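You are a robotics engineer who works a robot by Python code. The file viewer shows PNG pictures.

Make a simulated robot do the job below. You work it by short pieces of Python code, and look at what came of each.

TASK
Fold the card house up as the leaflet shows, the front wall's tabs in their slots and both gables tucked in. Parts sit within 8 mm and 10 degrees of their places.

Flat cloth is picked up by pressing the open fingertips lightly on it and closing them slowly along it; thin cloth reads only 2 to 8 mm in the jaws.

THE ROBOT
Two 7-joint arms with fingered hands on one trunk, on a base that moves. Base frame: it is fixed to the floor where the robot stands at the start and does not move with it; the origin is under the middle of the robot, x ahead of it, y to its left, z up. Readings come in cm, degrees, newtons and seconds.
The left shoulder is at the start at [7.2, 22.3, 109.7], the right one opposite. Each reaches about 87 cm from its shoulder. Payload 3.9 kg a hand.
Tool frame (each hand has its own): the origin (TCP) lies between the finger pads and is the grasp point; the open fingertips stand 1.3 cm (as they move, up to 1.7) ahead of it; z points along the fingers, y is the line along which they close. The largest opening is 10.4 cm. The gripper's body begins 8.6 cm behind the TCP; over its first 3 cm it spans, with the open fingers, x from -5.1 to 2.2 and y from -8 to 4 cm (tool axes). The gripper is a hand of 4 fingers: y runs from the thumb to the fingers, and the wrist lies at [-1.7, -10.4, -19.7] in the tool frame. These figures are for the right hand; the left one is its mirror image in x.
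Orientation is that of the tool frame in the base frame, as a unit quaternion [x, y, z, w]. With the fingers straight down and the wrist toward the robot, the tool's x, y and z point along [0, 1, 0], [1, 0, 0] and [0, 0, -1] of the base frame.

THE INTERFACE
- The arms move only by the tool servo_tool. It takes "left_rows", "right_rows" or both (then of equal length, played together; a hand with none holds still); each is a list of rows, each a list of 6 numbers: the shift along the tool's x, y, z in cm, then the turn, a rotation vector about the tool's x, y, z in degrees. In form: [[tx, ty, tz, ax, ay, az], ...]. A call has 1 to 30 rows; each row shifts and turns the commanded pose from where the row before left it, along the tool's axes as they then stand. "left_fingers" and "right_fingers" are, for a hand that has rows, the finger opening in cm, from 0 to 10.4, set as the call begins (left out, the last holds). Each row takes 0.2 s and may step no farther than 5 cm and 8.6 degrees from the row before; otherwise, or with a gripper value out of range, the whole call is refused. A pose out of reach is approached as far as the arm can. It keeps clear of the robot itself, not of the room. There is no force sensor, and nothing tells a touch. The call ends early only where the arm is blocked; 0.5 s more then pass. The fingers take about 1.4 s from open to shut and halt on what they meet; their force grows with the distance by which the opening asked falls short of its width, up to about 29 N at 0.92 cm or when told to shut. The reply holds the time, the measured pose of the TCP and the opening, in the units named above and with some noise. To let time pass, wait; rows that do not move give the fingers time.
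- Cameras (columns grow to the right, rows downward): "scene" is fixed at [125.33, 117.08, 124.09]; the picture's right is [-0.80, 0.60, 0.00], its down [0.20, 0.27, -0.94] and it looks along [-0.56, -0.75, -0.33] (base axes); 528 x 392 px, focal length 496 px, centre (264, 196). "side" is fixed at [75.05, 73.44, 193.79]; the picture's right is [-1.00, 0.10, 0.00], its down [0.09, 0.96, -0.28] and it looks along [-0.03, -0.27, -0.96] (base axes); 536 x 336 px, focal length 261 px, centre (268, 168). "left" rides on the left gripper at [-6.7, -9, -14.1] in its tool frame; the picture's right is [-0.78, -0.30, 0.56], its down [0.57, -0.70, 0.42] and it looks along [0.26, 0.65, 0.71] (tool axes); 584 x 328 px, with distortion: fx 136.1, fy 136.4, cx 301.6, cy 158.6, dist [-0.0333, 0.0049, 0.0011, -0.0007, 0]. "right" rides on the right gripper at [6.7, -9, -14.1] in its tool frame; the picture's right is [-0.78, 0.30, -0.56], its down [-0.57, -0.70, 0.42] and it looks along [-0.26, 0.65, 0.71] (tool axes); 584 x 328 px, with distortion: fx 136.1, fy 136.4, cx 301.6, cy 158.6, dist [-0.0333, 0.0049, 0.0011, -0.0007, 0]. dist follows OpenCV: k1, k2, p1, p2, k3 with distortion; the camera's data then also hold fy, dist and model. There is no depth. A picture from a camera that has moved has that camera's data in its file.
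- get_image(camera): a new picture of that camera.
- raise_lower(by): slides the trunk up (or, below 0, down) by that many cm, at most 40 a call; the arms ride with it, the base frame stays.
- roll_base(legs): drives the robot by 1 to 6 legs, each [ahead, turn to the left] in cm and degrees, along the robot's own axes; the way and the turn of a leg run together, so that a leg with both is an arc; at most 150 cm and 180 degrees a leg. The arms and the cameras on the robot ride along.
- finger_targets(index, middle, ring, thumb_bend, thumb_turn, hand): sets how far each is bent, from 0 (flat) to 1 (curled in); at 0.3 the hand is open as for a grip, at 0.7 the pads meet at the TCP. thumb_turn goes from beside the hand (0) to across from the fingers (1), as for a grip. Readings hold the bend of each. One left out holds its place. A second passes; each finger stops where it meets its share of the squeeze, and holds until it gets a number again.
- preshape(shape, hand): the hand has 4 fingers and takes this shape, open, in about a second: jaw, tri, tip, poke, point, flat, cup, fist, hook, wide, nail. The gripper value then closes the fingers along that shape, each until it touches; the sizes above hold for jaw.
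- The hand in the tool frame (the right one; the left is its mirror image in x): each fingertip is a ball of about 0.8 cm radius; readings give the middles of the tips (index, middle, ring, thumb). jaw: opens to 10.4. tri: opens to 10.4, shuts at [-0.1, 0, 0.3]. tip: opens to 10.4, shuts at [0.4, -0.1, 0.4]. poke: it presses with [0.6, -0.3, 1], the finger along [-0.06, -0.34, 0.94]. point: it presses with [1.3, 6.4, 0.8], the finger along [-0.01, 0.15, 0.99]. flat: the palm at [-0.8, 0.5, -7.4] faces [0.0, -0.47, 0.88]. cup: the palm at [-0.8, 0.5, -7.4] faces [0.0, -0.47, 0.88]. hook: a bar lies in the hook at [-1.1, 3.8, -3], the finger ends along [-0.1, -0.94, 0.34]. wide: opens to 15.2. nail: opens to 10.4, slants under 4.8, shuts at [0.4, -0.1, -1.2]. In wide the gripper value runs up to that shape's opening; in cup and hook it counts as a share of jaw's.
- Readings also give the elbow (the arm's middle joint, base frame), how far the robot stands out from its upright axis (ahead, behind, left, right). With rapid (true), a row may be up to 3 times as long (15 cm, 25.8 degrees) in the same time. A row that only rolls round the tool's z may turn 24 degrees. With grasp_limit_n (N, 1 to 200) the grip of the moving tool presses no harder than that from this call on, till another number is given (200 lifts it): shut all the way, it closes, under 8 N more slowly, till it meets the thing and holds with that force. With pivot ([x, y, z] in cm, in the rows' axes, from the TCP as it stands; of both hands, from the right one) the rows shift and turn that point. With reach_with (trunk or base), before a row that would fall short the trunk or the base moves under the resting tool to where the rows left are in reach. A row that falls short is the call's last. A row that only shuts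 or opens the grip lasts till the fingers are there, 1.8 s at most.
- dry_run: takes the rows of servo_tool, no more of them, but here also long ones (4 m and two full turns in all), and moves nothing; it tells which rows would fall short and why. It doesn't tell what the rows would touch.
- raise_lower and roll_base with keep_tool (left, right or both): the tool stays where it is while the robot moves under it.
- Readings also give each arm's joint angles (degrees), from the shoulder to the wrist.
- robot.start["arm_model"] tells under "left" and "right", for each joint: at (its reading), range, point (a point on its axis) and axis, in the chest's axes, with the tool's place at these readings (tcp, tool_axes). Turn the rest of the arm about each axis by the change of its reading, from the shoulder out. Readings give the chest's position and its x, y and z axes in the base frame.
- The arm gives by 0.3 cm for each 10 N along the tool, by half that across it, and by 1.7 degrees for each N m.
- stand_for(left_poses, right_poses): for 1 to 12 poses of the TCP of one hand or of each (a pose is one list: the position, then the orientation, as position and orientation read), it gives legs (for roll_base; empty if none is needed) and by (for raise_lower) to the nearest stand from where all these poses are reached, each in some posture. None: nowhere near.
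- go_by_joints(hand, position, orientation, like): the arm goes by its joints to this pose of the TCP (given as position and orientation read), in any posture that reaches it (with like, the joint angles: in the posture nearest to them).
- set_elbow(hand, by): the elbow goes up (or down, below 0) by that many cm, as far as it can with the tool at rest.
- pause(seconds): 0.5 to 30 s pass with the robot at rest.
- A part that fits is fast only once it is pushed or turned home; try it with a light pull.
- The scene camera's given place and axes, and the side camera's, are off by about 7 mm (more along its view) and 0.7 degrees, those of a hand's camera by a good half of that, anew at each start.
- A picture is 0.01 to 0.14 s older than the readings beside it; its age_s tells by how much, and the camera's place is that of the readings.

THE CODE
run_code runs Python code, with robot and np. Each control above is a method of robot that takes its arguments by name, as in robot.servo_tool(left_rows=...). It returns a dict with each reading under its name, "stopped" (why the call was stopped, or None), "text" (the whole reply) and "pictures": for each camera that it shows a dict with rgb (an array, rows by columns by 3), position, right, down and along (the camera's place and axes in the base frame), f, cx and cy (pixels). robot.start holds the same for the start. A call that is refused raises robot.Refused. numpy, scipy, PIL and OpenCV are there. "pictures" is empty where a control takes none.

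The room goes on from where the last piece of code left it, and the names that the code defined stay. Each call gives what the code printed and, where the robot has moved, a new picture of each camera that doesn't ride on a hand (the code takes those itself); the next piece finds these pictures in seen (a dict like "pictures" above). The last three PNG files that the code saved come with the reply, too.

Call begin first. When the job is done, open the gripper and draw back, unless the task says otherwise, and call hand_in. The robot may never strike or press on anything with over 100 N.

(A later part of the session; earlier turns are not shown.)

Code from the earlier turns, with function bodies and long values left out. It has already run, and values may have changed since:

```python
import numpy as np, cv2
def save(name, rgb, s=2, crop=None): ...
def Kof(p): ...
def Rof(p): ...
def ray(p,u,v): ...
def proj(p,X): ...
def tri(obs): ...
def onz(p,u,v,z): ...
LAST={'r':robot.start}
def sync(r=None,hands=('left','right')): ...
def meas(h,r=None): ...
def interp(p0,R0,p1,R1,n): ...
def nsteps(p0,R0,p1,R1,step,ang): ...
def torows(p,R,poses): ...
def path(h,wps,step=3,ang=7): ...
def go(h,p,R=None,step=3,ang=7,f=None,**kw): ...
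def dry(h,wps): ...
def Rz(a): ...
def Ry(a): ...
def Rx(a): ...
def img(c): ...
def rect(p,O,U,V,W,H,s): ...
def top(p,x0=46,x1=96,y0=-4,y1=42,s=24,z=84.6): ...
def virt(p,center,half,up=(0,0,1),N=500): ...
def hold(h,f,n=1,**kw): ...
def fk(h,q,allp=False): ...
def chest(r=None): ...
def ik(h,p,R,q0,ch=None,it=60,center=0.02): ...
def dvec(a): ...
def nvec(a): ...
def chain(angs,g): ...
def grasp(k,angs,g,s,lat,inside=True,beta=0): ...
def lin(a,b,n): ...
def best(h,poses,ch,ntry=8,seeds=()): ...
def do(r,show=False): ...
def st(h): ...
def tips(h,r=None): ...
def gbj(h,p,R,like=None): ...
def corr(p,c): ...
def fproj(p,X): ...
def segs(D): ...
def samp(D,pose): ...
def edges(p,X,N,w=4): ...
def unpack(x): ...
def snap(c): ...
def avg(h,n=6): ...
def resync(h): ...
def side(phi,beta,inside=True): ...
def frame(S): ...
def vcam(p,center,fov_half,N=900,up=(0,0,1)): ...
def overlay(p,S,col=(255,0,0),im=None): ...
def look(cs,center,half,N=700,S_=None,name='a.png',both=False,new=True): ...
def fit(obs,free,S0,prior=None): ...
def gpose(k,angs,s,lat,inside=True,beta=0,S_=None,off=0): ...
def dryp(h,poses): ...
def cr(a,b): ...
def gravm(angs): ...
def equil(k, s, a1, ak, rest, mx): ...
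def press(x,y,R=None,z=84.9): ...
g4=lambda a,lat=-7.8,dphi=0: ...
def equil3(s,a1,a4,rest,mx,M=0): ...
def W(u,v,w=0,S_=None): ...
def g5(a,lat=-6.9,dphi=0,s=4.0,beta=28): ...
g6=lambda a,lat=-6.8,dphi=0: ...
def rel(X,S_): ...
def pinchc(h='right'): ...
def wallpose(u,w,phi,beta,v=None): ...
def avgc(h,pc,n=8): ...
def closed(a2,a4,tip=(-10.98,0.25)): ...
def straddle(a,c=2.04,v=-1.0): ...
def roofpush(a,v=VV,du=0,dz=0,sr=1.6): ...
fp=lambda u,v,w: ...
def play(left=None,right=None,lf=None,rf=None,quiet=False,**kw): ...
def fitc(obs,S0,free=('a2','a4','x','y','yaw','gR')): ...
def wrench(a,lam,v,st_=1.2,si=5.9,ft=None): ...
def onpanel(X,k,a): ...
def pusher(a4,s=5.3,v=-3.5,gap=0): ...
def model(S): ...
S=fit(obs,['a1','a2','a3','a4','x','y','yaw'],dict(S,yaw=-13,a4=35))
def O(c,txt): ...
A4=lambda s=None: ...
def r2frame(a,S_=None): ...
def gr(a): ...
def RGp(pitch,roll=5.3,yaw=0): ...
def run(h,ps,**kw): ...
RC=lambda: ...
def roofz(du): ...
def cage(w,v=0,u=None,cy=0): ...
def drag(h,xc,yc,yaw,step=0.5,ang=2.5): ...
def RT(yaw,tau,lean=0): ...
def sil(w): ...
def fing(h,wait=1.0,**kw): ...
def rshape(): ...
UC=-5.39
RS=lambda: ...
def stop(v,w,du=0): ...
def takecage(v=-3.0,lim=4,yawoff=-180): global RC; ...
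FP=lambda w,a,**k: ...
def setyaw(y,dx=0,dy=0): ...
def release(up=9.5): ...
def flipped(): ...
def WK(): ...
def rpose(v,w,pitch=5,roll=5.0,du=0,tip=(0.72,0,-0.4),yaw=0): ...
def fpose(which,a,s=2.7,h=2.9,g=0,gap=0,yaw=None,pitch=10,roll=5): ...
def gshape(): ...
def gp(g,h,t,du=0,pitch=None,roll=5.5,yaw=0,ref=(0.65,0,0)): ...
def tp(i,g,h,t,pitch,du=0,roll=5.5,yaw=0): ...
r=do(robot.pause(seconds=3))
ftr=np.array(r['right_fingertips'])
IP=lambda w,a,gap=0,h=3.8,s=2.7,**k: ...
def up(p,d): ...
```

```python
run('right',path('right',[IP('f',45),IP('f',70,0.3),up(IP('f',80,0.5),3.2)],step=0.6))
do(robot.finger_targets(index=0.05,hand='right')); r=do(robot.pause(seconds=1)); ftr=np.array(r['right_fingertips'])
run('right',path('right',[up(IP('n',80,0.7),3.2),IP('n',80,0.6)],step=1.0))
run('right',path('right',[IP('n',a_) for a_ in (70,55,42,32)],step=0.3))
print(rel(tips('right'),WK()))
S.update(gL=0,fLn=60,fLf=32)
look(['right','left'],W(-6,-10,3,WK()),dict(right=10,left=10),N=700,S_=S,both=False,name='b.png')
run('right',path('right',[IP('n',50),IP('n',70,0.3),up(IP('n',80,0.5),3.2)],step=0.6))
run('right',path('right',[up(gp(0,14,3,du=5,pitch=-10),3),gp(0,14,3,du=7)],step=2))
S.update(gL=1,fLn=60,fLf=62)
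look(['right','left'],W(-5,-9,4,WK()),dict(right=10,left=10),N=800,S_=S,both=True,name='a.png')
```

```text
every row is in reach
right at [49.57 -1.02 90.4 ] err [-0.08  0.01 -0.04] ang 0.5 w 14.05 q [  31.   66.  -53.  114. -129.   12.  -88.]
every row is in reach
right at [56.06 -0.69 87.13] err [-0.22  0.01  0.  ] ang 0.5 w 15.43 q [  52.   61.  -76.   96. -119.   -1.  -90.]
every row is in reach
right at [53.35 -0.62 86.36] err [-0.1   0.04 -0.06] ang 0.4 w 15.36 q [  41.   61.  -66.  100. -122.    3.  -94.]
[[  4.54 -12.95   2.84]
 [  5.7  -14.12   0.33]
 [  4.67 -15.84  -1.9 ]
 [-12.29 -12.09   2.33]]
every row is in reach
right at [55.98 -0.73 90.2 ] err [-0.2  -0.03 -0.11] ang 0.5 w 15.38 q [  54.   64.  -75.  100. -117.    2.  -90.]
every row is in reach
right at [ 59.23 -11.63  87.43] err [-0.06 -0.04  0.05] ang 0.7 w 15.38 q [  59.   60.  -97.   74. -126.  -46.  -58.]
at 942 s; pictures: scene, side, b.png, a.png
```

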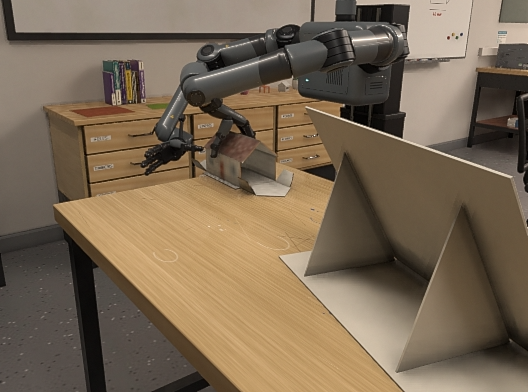

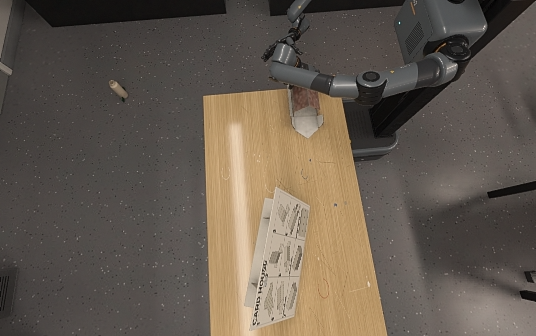

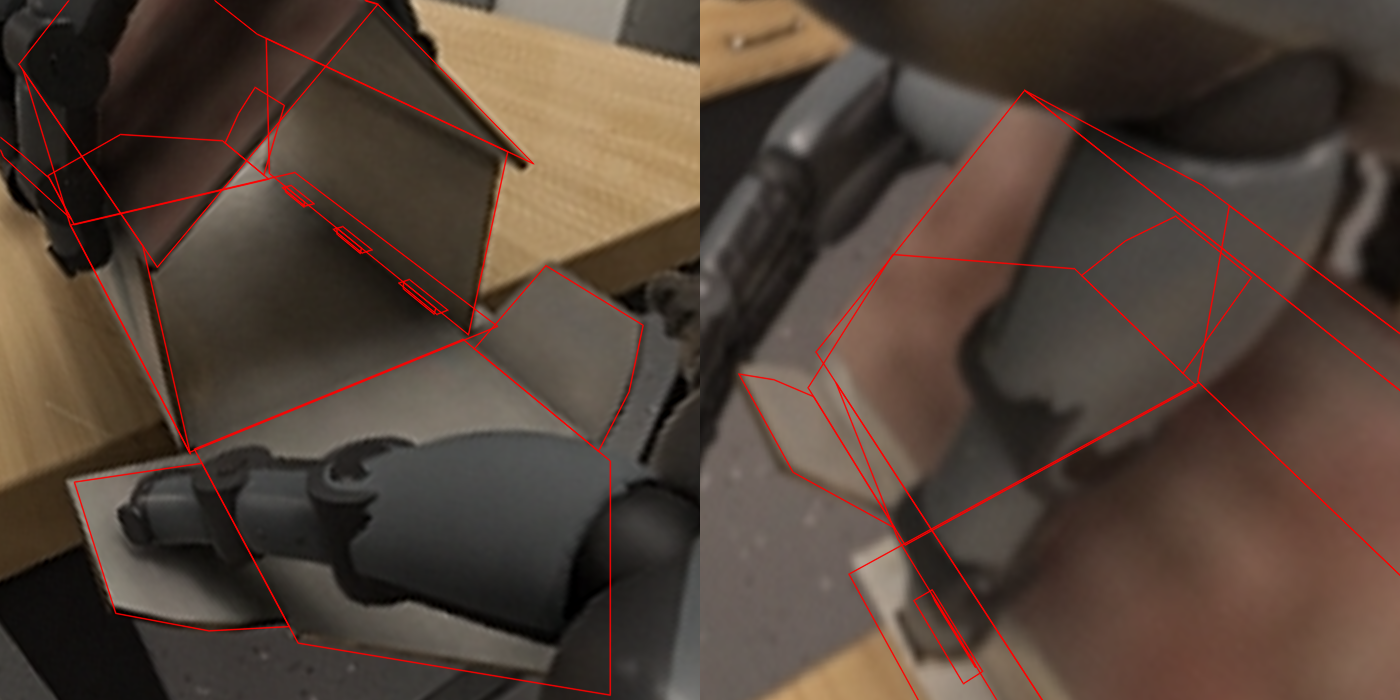

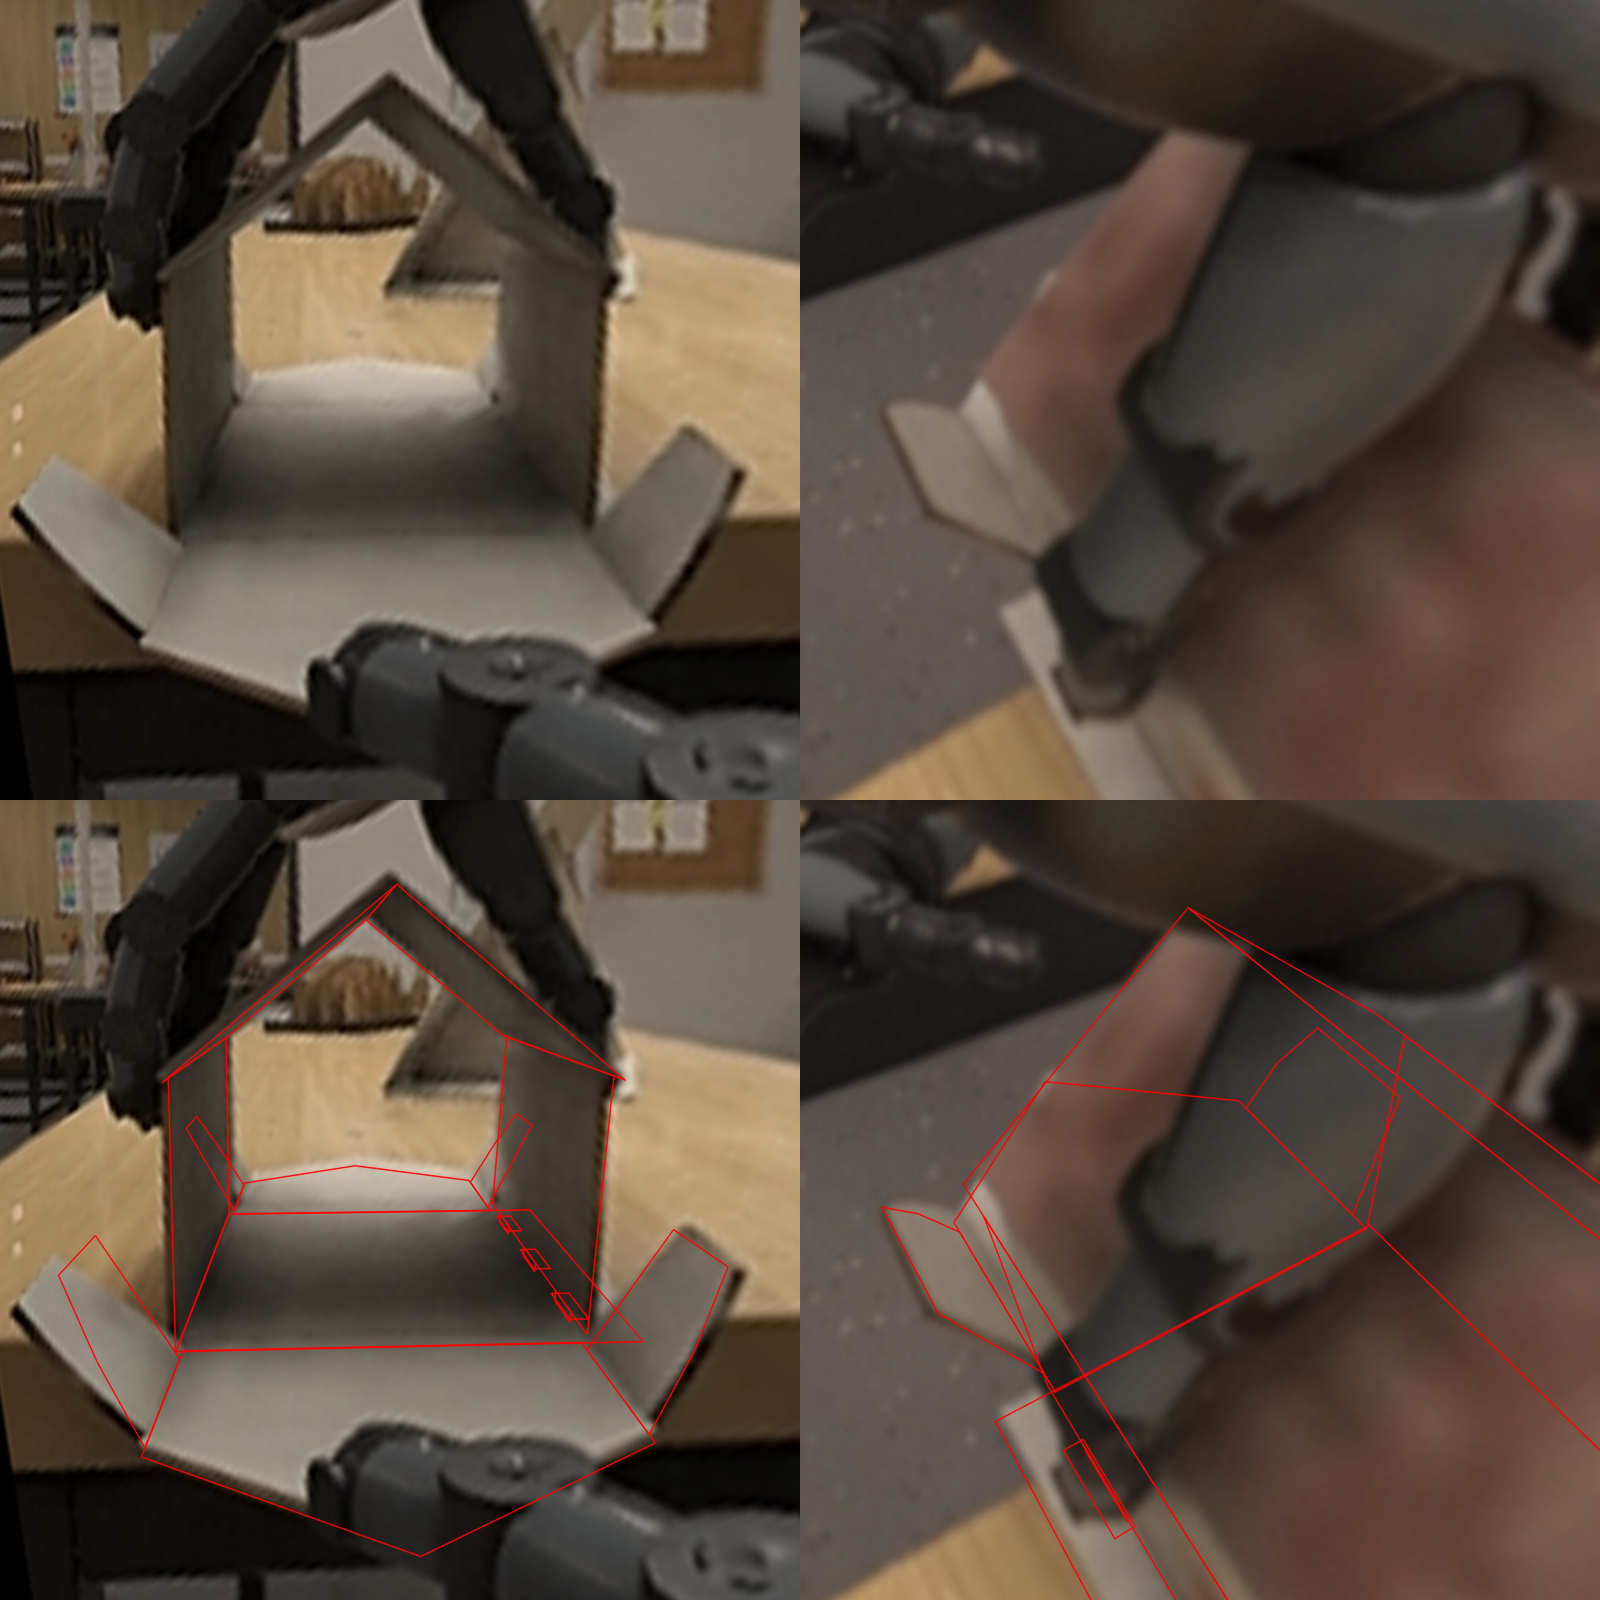

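```python
ftr=fing('right',thumb_bend=0.2,index=0.12); print(ftr[3])
run('right',path('right',[FP('n',30,gap=2,h=16,yaw=-10),FP('n',30,gap=1.5,h=9),FP('n',35,gap=1.2)],step=2))
run('right',path('right',[FP('n',45),FP('n',60,g=1),FP('n',75,g=1)],step=0.3))
ftr[3]=np.array(LAST['r']['right_fingertips'])[3]; print(ftr[3])
run('right',path('right',[FP('n',80,g=1),FP('n',87,g=1)],step=0.3))
run('right',path('right',[FP('n',70),FP('n',45,gap=1.5)],step=0.5))
run('right',path('right',[FP('n',45,gap=2,h=14),rpose(-25,2.8,pitch=0,du=0)],step=2))
ftr=gshape(); print(ftr)
run('right',path('right',[gp(0,13,2.3,du=-1.1)],step=2))
S.update(gL=1,fLn=54,fLf=58)
look(['right','left'],W(-5,-10,3,WK()),dict(right=12,left=12),N=800,S_=S,both=True,name='a.png')
```

```text
[ 0.04 -6.86 -0.22]
every row is in reach
right at [48.55 -5.13 84.14] err [ 0.09  0.17 -0.09] ang 0.4 w 13.73 q [  19.   42.  -80.   96.  -73.  -74. -141.]
every row is in reach
right at [50.27 -5.12 86.71] err [-0.03  0.18 -0.13] ang 0.4 w 14.57 q [  21.   43.  -79.  100.  -70.  -73. -143.]
[ 0.   -7.72 -0.78]
every row is in reach
right at [51.73 -5.57 87.06] err [-0.07  0.05 -0.08] ang 0.4 w 14.21 q [  22.   44.  -78.   99.  -69.  -71. -143.]
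every row is in reach
right at [49.25 -5.53 84.5 ] err [ 0.01  0.08 -0.14] ang 0.3 w 13.83 q [  20.   42.  -80.   96.  -72.  -74. -140.]
every row is in reach
right at [ 52.09 -13.52  87.  ] err [-0.15  0.06 -0.11] ang 0.6 w 13.83 q [  51.   71.  -93.   88. -127.  -46.  -65.]
[[ 1.63  8.96 -1.9 ]
 [-1.08 10.47 -1.82]
 [-2.97  0.76  0.02]
 [ 0.12 -7.43 -0.45]]
every row is in reach
right at [ 51.06 -10.29  86.53] err [-0.15  0.12 -0.15] ang 0.4 w 15.05 q [  49.   69.  -91.   91. -124.  -42.  -70.]
at 964 s; pictures: scene, side, a.png
```

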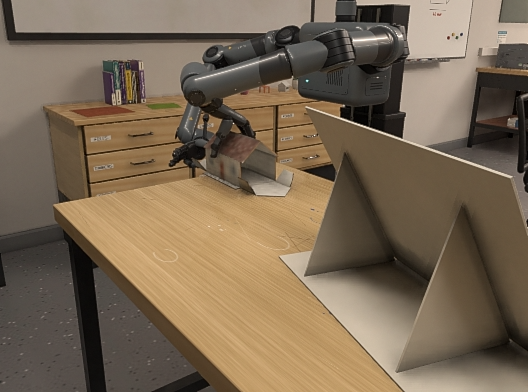

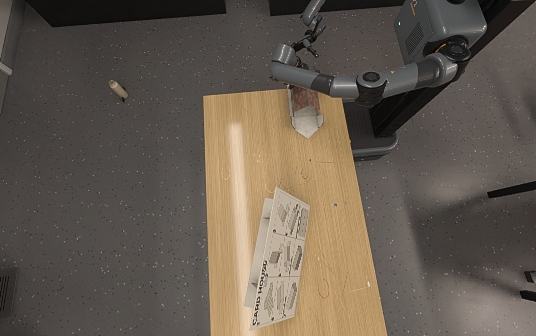

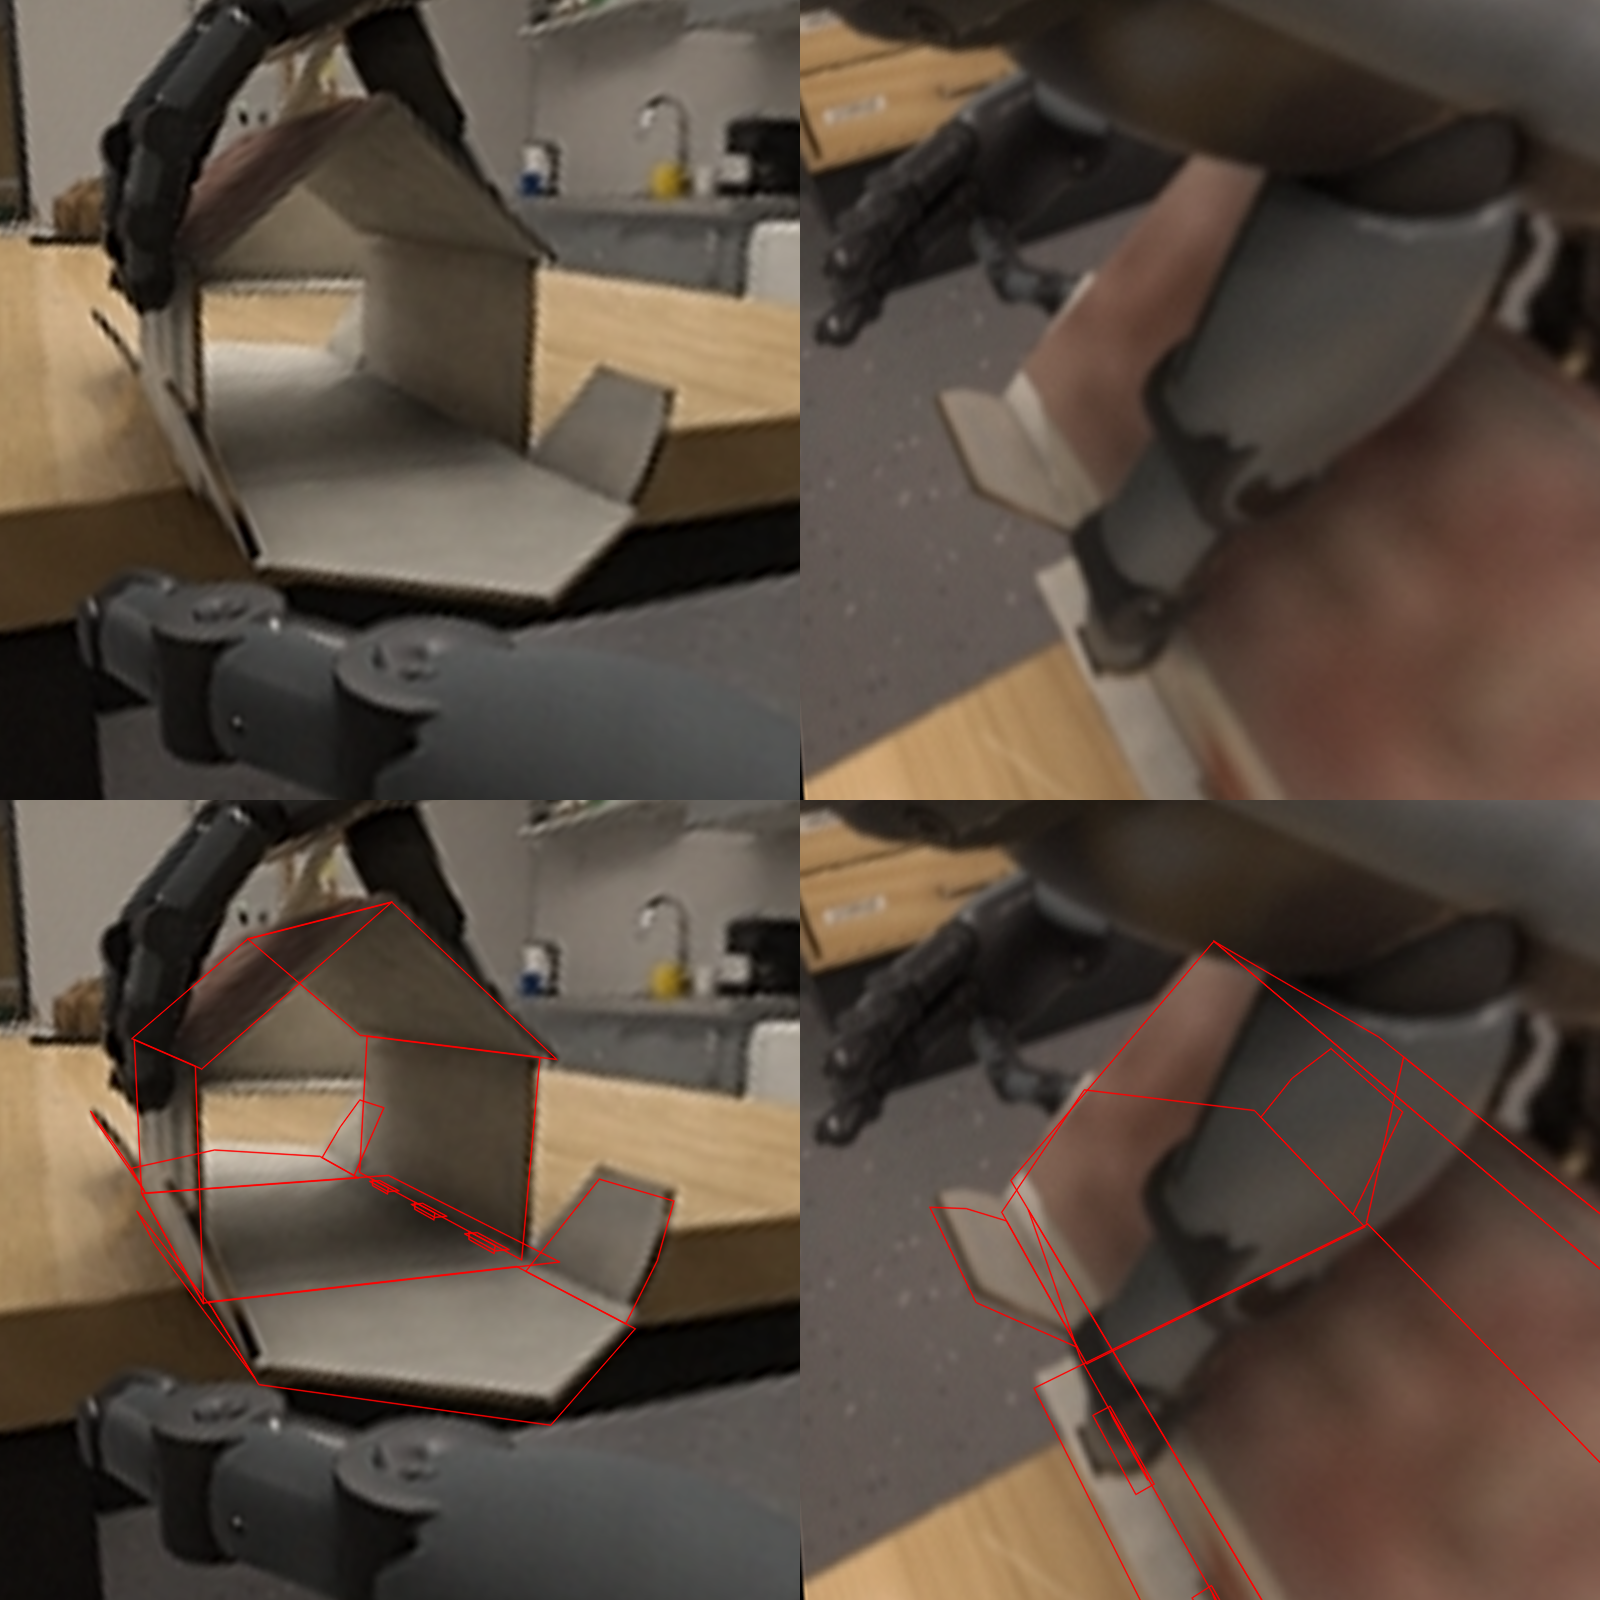

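```python
run('right',path('right',[gp(1,7,2.4,du=-0.9),gp(1,4.7,2.4,du=-0.9)],step=0.8))
run('right',path('right',[gp(2,4.6,2.75,du=0),gp(8,4.6,2.8,du=0)],step=0.3))
def XX(r=None):
    q=rel(tips('right',r),WK()); return round(q[0,0]-UC,2),round(UC-q[3,0],2)
r=do(robot.finger_targets(index=0.27,thumb_bend=0.19,hand='right')); print(XX(),r['right_bend'])
for i in range(8):
    r=do(robot.pause(seconds=0.5)); x=XX(); print(x,r['right_bend'])
    if x[0]<5.7: break
S.update(gL=7,fLn=92,fLf=95)
look(['right','left'],W(-5,-10,3,WK()),dict(right=10,left=10),N=800,S_=S,both=True,name='a.png')
```

```text
every row is in reach
right at [51.77 -2.11 86.76] err [ 0.17 -0.02 -0.1 ] ang 0.6 w 15.05 q [  49.   60.  -88.   91. -116.  -34.  -82.]
every row is in reach
right at [52.49 -1.56 87.8 ] err [-0.02  0.13 -0.  ] ang 0.7 w 14.71 q [  51.   62.  -86.   95. -114.  -25.  -86.]
(np.float64(7.55), np.float64(5.85)) [0.19, 0.0, 0.7, 0.36, 0.96]
(np.float64(7.44), np.float64(6.08)) [0.2, 0.0, 0.7, 0.35, 0.96]
(np.float64(7.44), np.float64(5.96)) [0.2, 0.0, 0.7, 0.35, 0.96]
(np.float64(7.45), np.float64(5.95)) [0.2, 0.0, 0.7, 0.35, 0.96]
(np.float64(7.45), np.float64(5.95)) [0.2, 0.0, 0.7, 0.35, 0.96]
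(np.float64(7.45), np.float64(5.95)) [0.2, 0.0, 0.7, 0.35, 0.96]
(np.float64(7.45), np.float64(5.95)) [0.2, 0.0, 0.7, 0.35, 0.96]
(np.float64(7.45), np.float64(5.95)) [0.2, 0.0, 0.7, 0.35, 0.96]
(np.float64(7.44), np.float64(5.96)) [0.2, 0.0, 0.7, 0.35, 0.96]
at 974 s; pictures: scene, side, a.png
```

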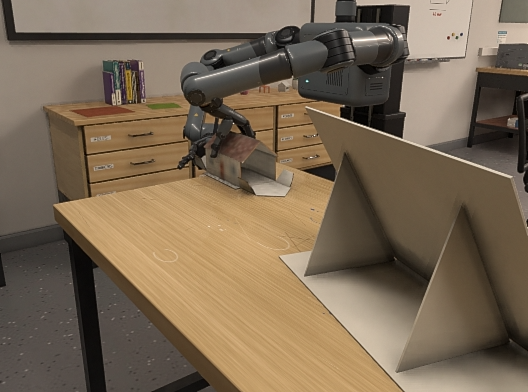

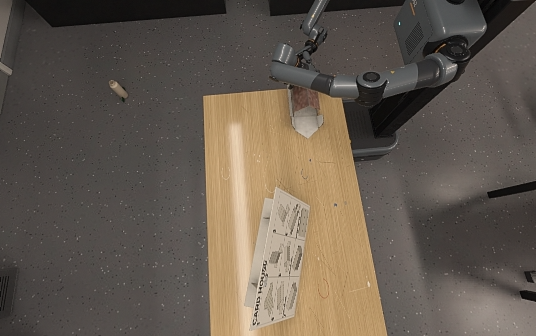

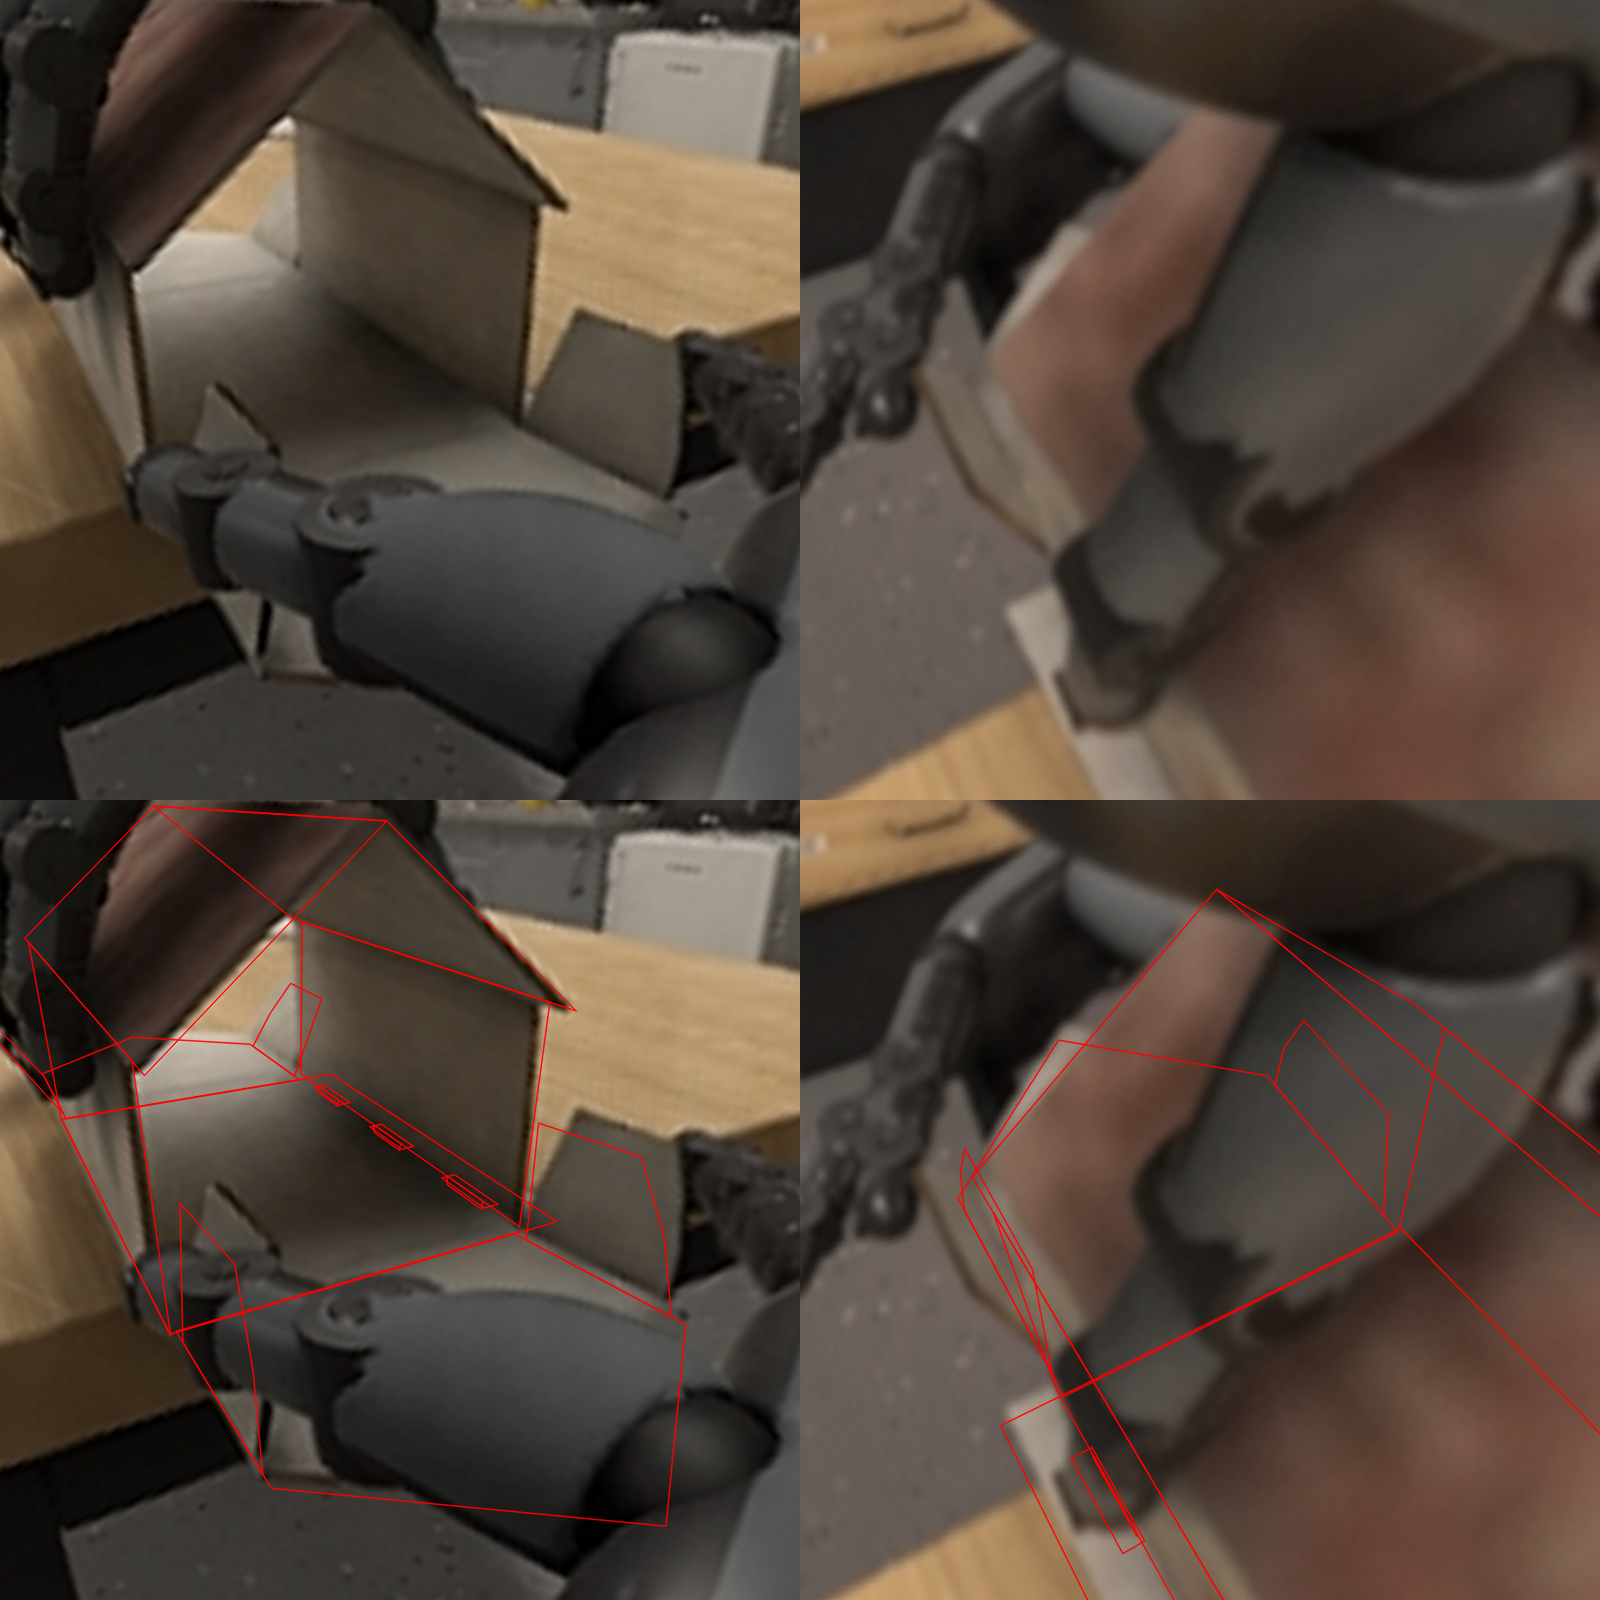

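```python
DU=-0.45
run('right',[gp(9,4.6,2.8,du=DU/2),gp(11,4.6,2.8,du=DU)])
lift=[gp(g,4.6,2.8,du=DU) for g in (16,22,28,33,36)]
dryp('right',lift)
ok=False
for tgt in (0.29,0.32,0.35):
    r=do(robot.finger_targets(index=tgt,hand='right')); x=XX(); print(tgt,x,r['right_bend'])
    for i in range(5):
        if x[0]<5.95: ok=True; break
        r=do(robot.pause(seconds=0.5)); x=XX(); print(x,r['right_bend'])
    if ok: break
if ok:
    play(right=lift); print(XX())
    do(robot.finger_targets(index=0.1,thumb_bend=0.05,hand='right')); r=do(robot.pause(seconds=1)); print(XX())
    S.update(gL=32,fLn=90,fLf=90)
look(['right','left'],W(-5,-9,4,WK()),dict(right=10,left=10),N=800,S_=S,both=True,name='a.png')
```

```text
every row is in reach
right at [52.13 -1.38 88.11] err [0.07 0.15 0.09] ang 0.6 w 11.88 q [  50.   64.  -84.   98. -111.  -21.  -91.]
every row is in reach
0.29 (np.float64(6.61), np.float64(6.28)) [0.21, 0.0, 0.69, 0.35, 0.97]
(np.float64(6.47), np.float64(6.1)) [0.22, 0.0, 0.69, 0.35, 0.97]
(np.float64(6.47), np.float64(6.1)) [0.22, 0.0, 0.69, 0.35, 0.97]
(np.float64(6.46), np.float64(6.11)) [0.22, 0.0, 0.69, 0.35, 0.97]
(np.float64(6.46), np.float64(6.11)) [0.22, 0.0, 0.69, 0.35, 0.97]
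(np.float64(6.46), np.float64(6.11)) [0.22, 0.0, 0.69, 0.35, 0.97]
0.32 (np.float64(5.77), np.float64(6.02)) [0.28, 0.0, 0.7, 0.19, 0.97]
right at [52.    0.24 89.46] err [-0.1   0.12 -0.02] ang 0.3 w 9.35 q [  81.   65. -116.  113.  -38.  -22. -160.]
(np.float64(4.81), np.float64(5.89))
(np.float64(8.05), np.float64(7.89))
at 983 s; pictures: scene, side, a.png
```

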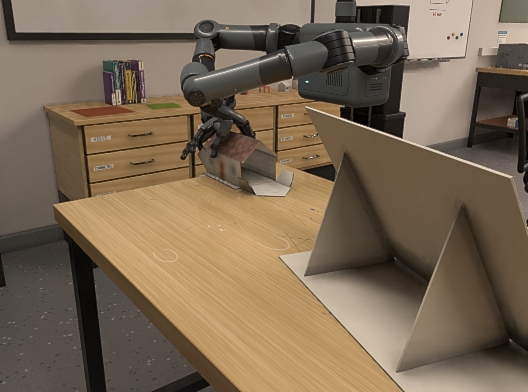

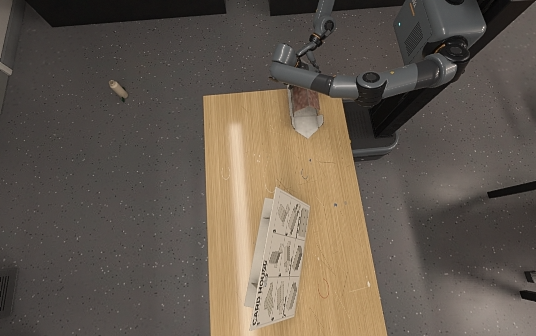

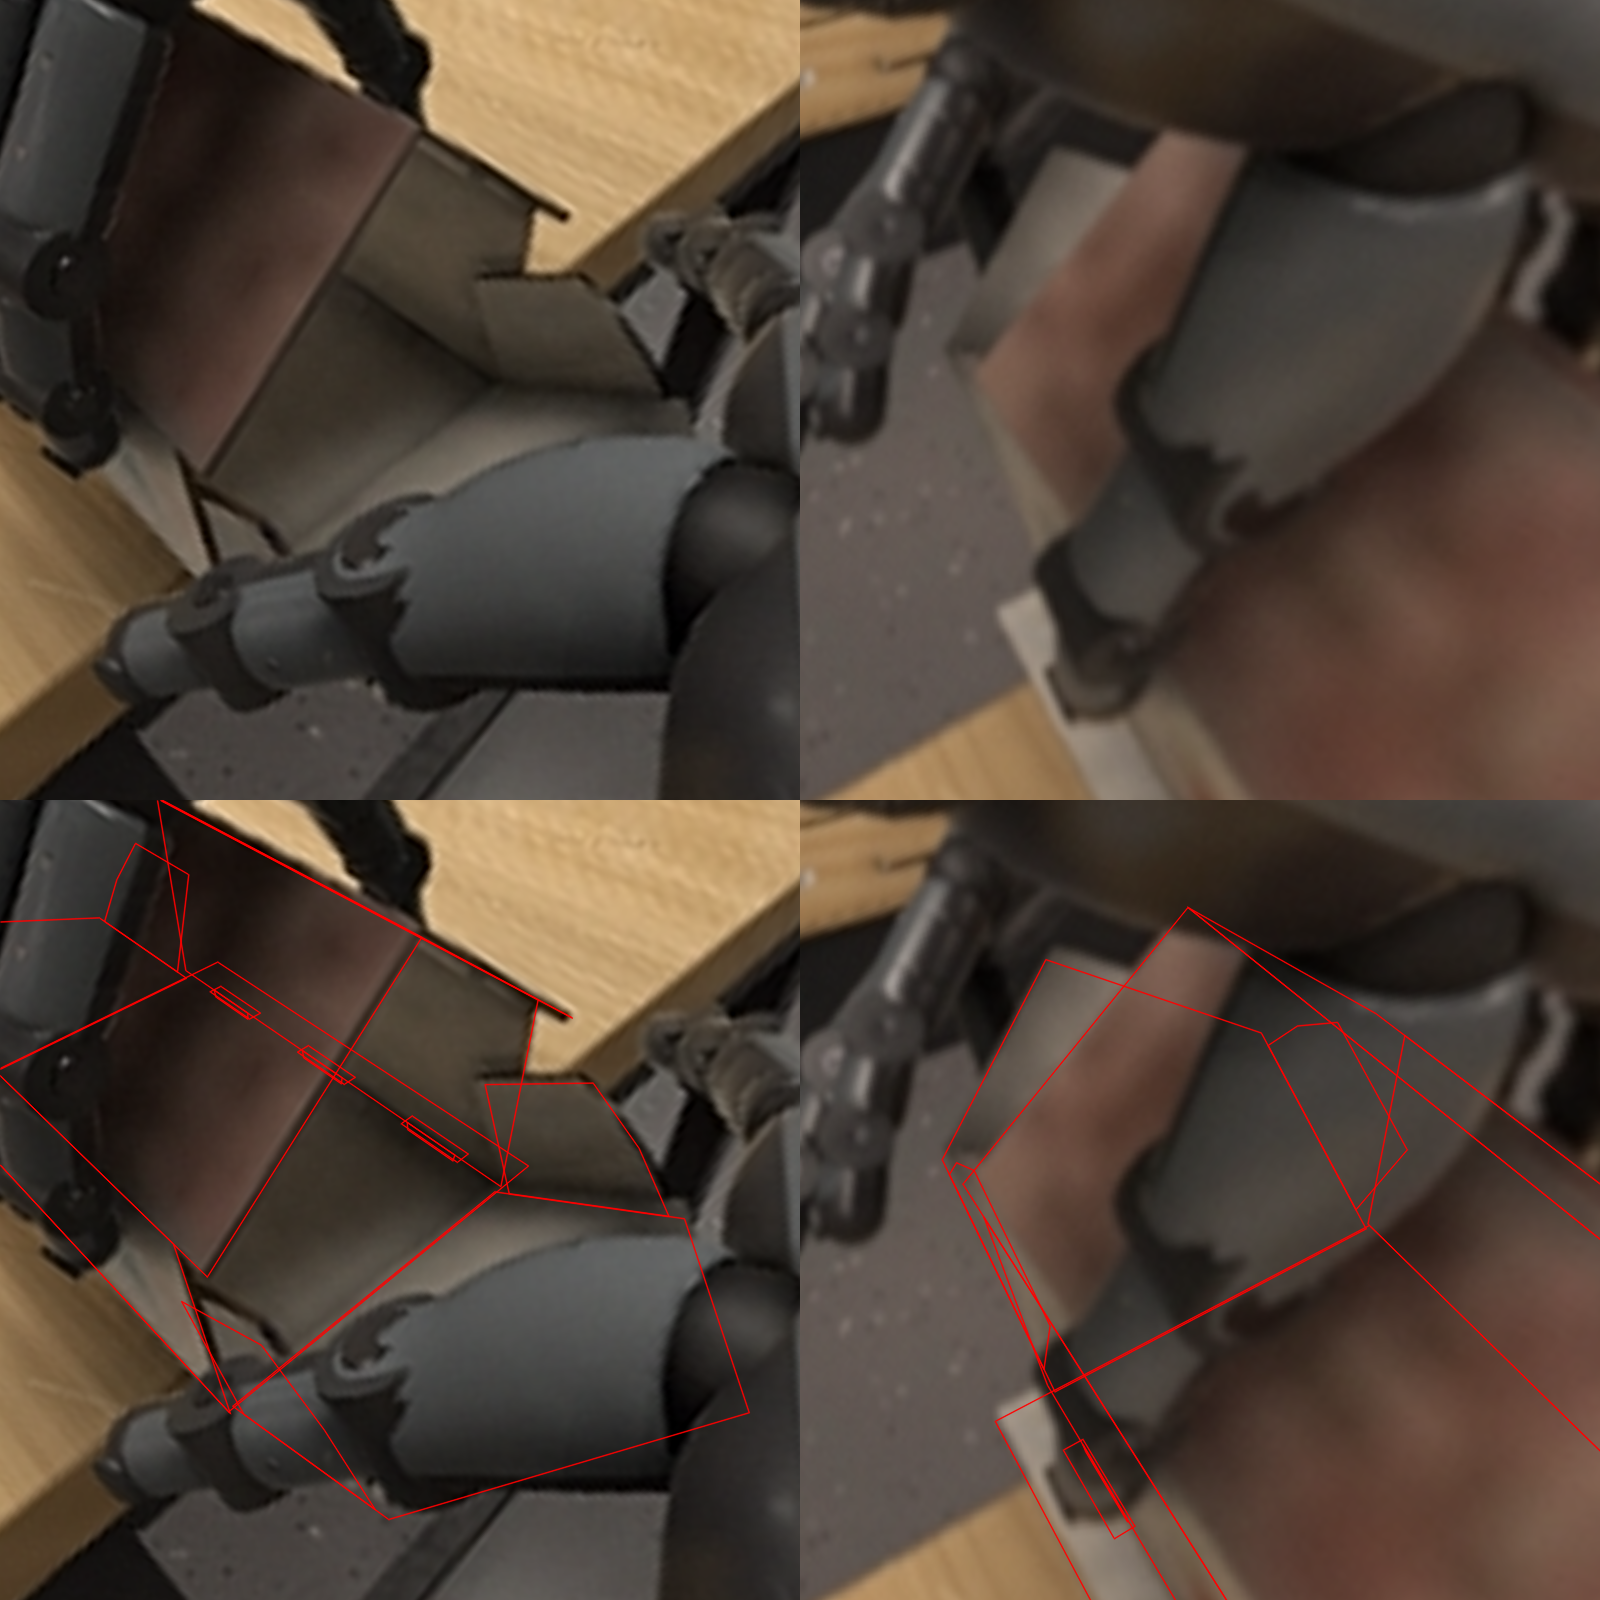

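```python
ftr=np.array(LAST['r']['right_fingertips']); print(ftr)
ps=path('right',[tp(2,31,5.5,-1.2,-30,du=0),tp(2,31,7.6,-1.2,-12,du=0)],step=0.8,ang=4)+[tp(2,g,7.6,-0.95,-12) for g in np.arange(33,59,2.5)]
run('right',ps); print(rel(tips('right'),WK()))
S.update(gL=57)
look(['right','left'],W(-5,-9,4,WK()),dict(right=10,left=10),N=700,S_=S,both=False,name='b.png')
run('right',path('right',[tp(2,45,7.6,-1.2,-12),tp(2,25,8.5,-1.5,-5),tp(2,15,14,-1.5,0,du=-2)],step=0.8))
S.update(gL=50)
look(['right','left'],W(-5,-9,4,WK()),dict(right=10,left=10),N=800,S_=S,both=True,name='a.png')
```

```text
[[ 1.52  8.45 -1.32]
 [-1.08 10.47 -1.82]
 [-2.97  0.72  0.11]
 [-0.09 -7.42 -0.49]]
every row is in reach
right at [52.16 -1.93 93.81] err [ 0.02 -0.19 -0.14] ang 0.2 w 14.48 q [  55.   71.  -83.  106. -106.  -16.  -92.]
[[  2.65 -14.     9.68]
 [  4.52 -15.18   7.13]
 [ -5.36 -13.4    5.74]
 [-13.2  -13.36   9.5 ]]
every row is in reach
right at [ 49.94 -11.18  90.16] err [ 0.02  0.22 -0.07] ang 0.4 w 14.69 q [  52.   76.  -92.   98. -122.  -41.  -71.]
at 991 s; pictures: scene, side, b.png, a.png
```

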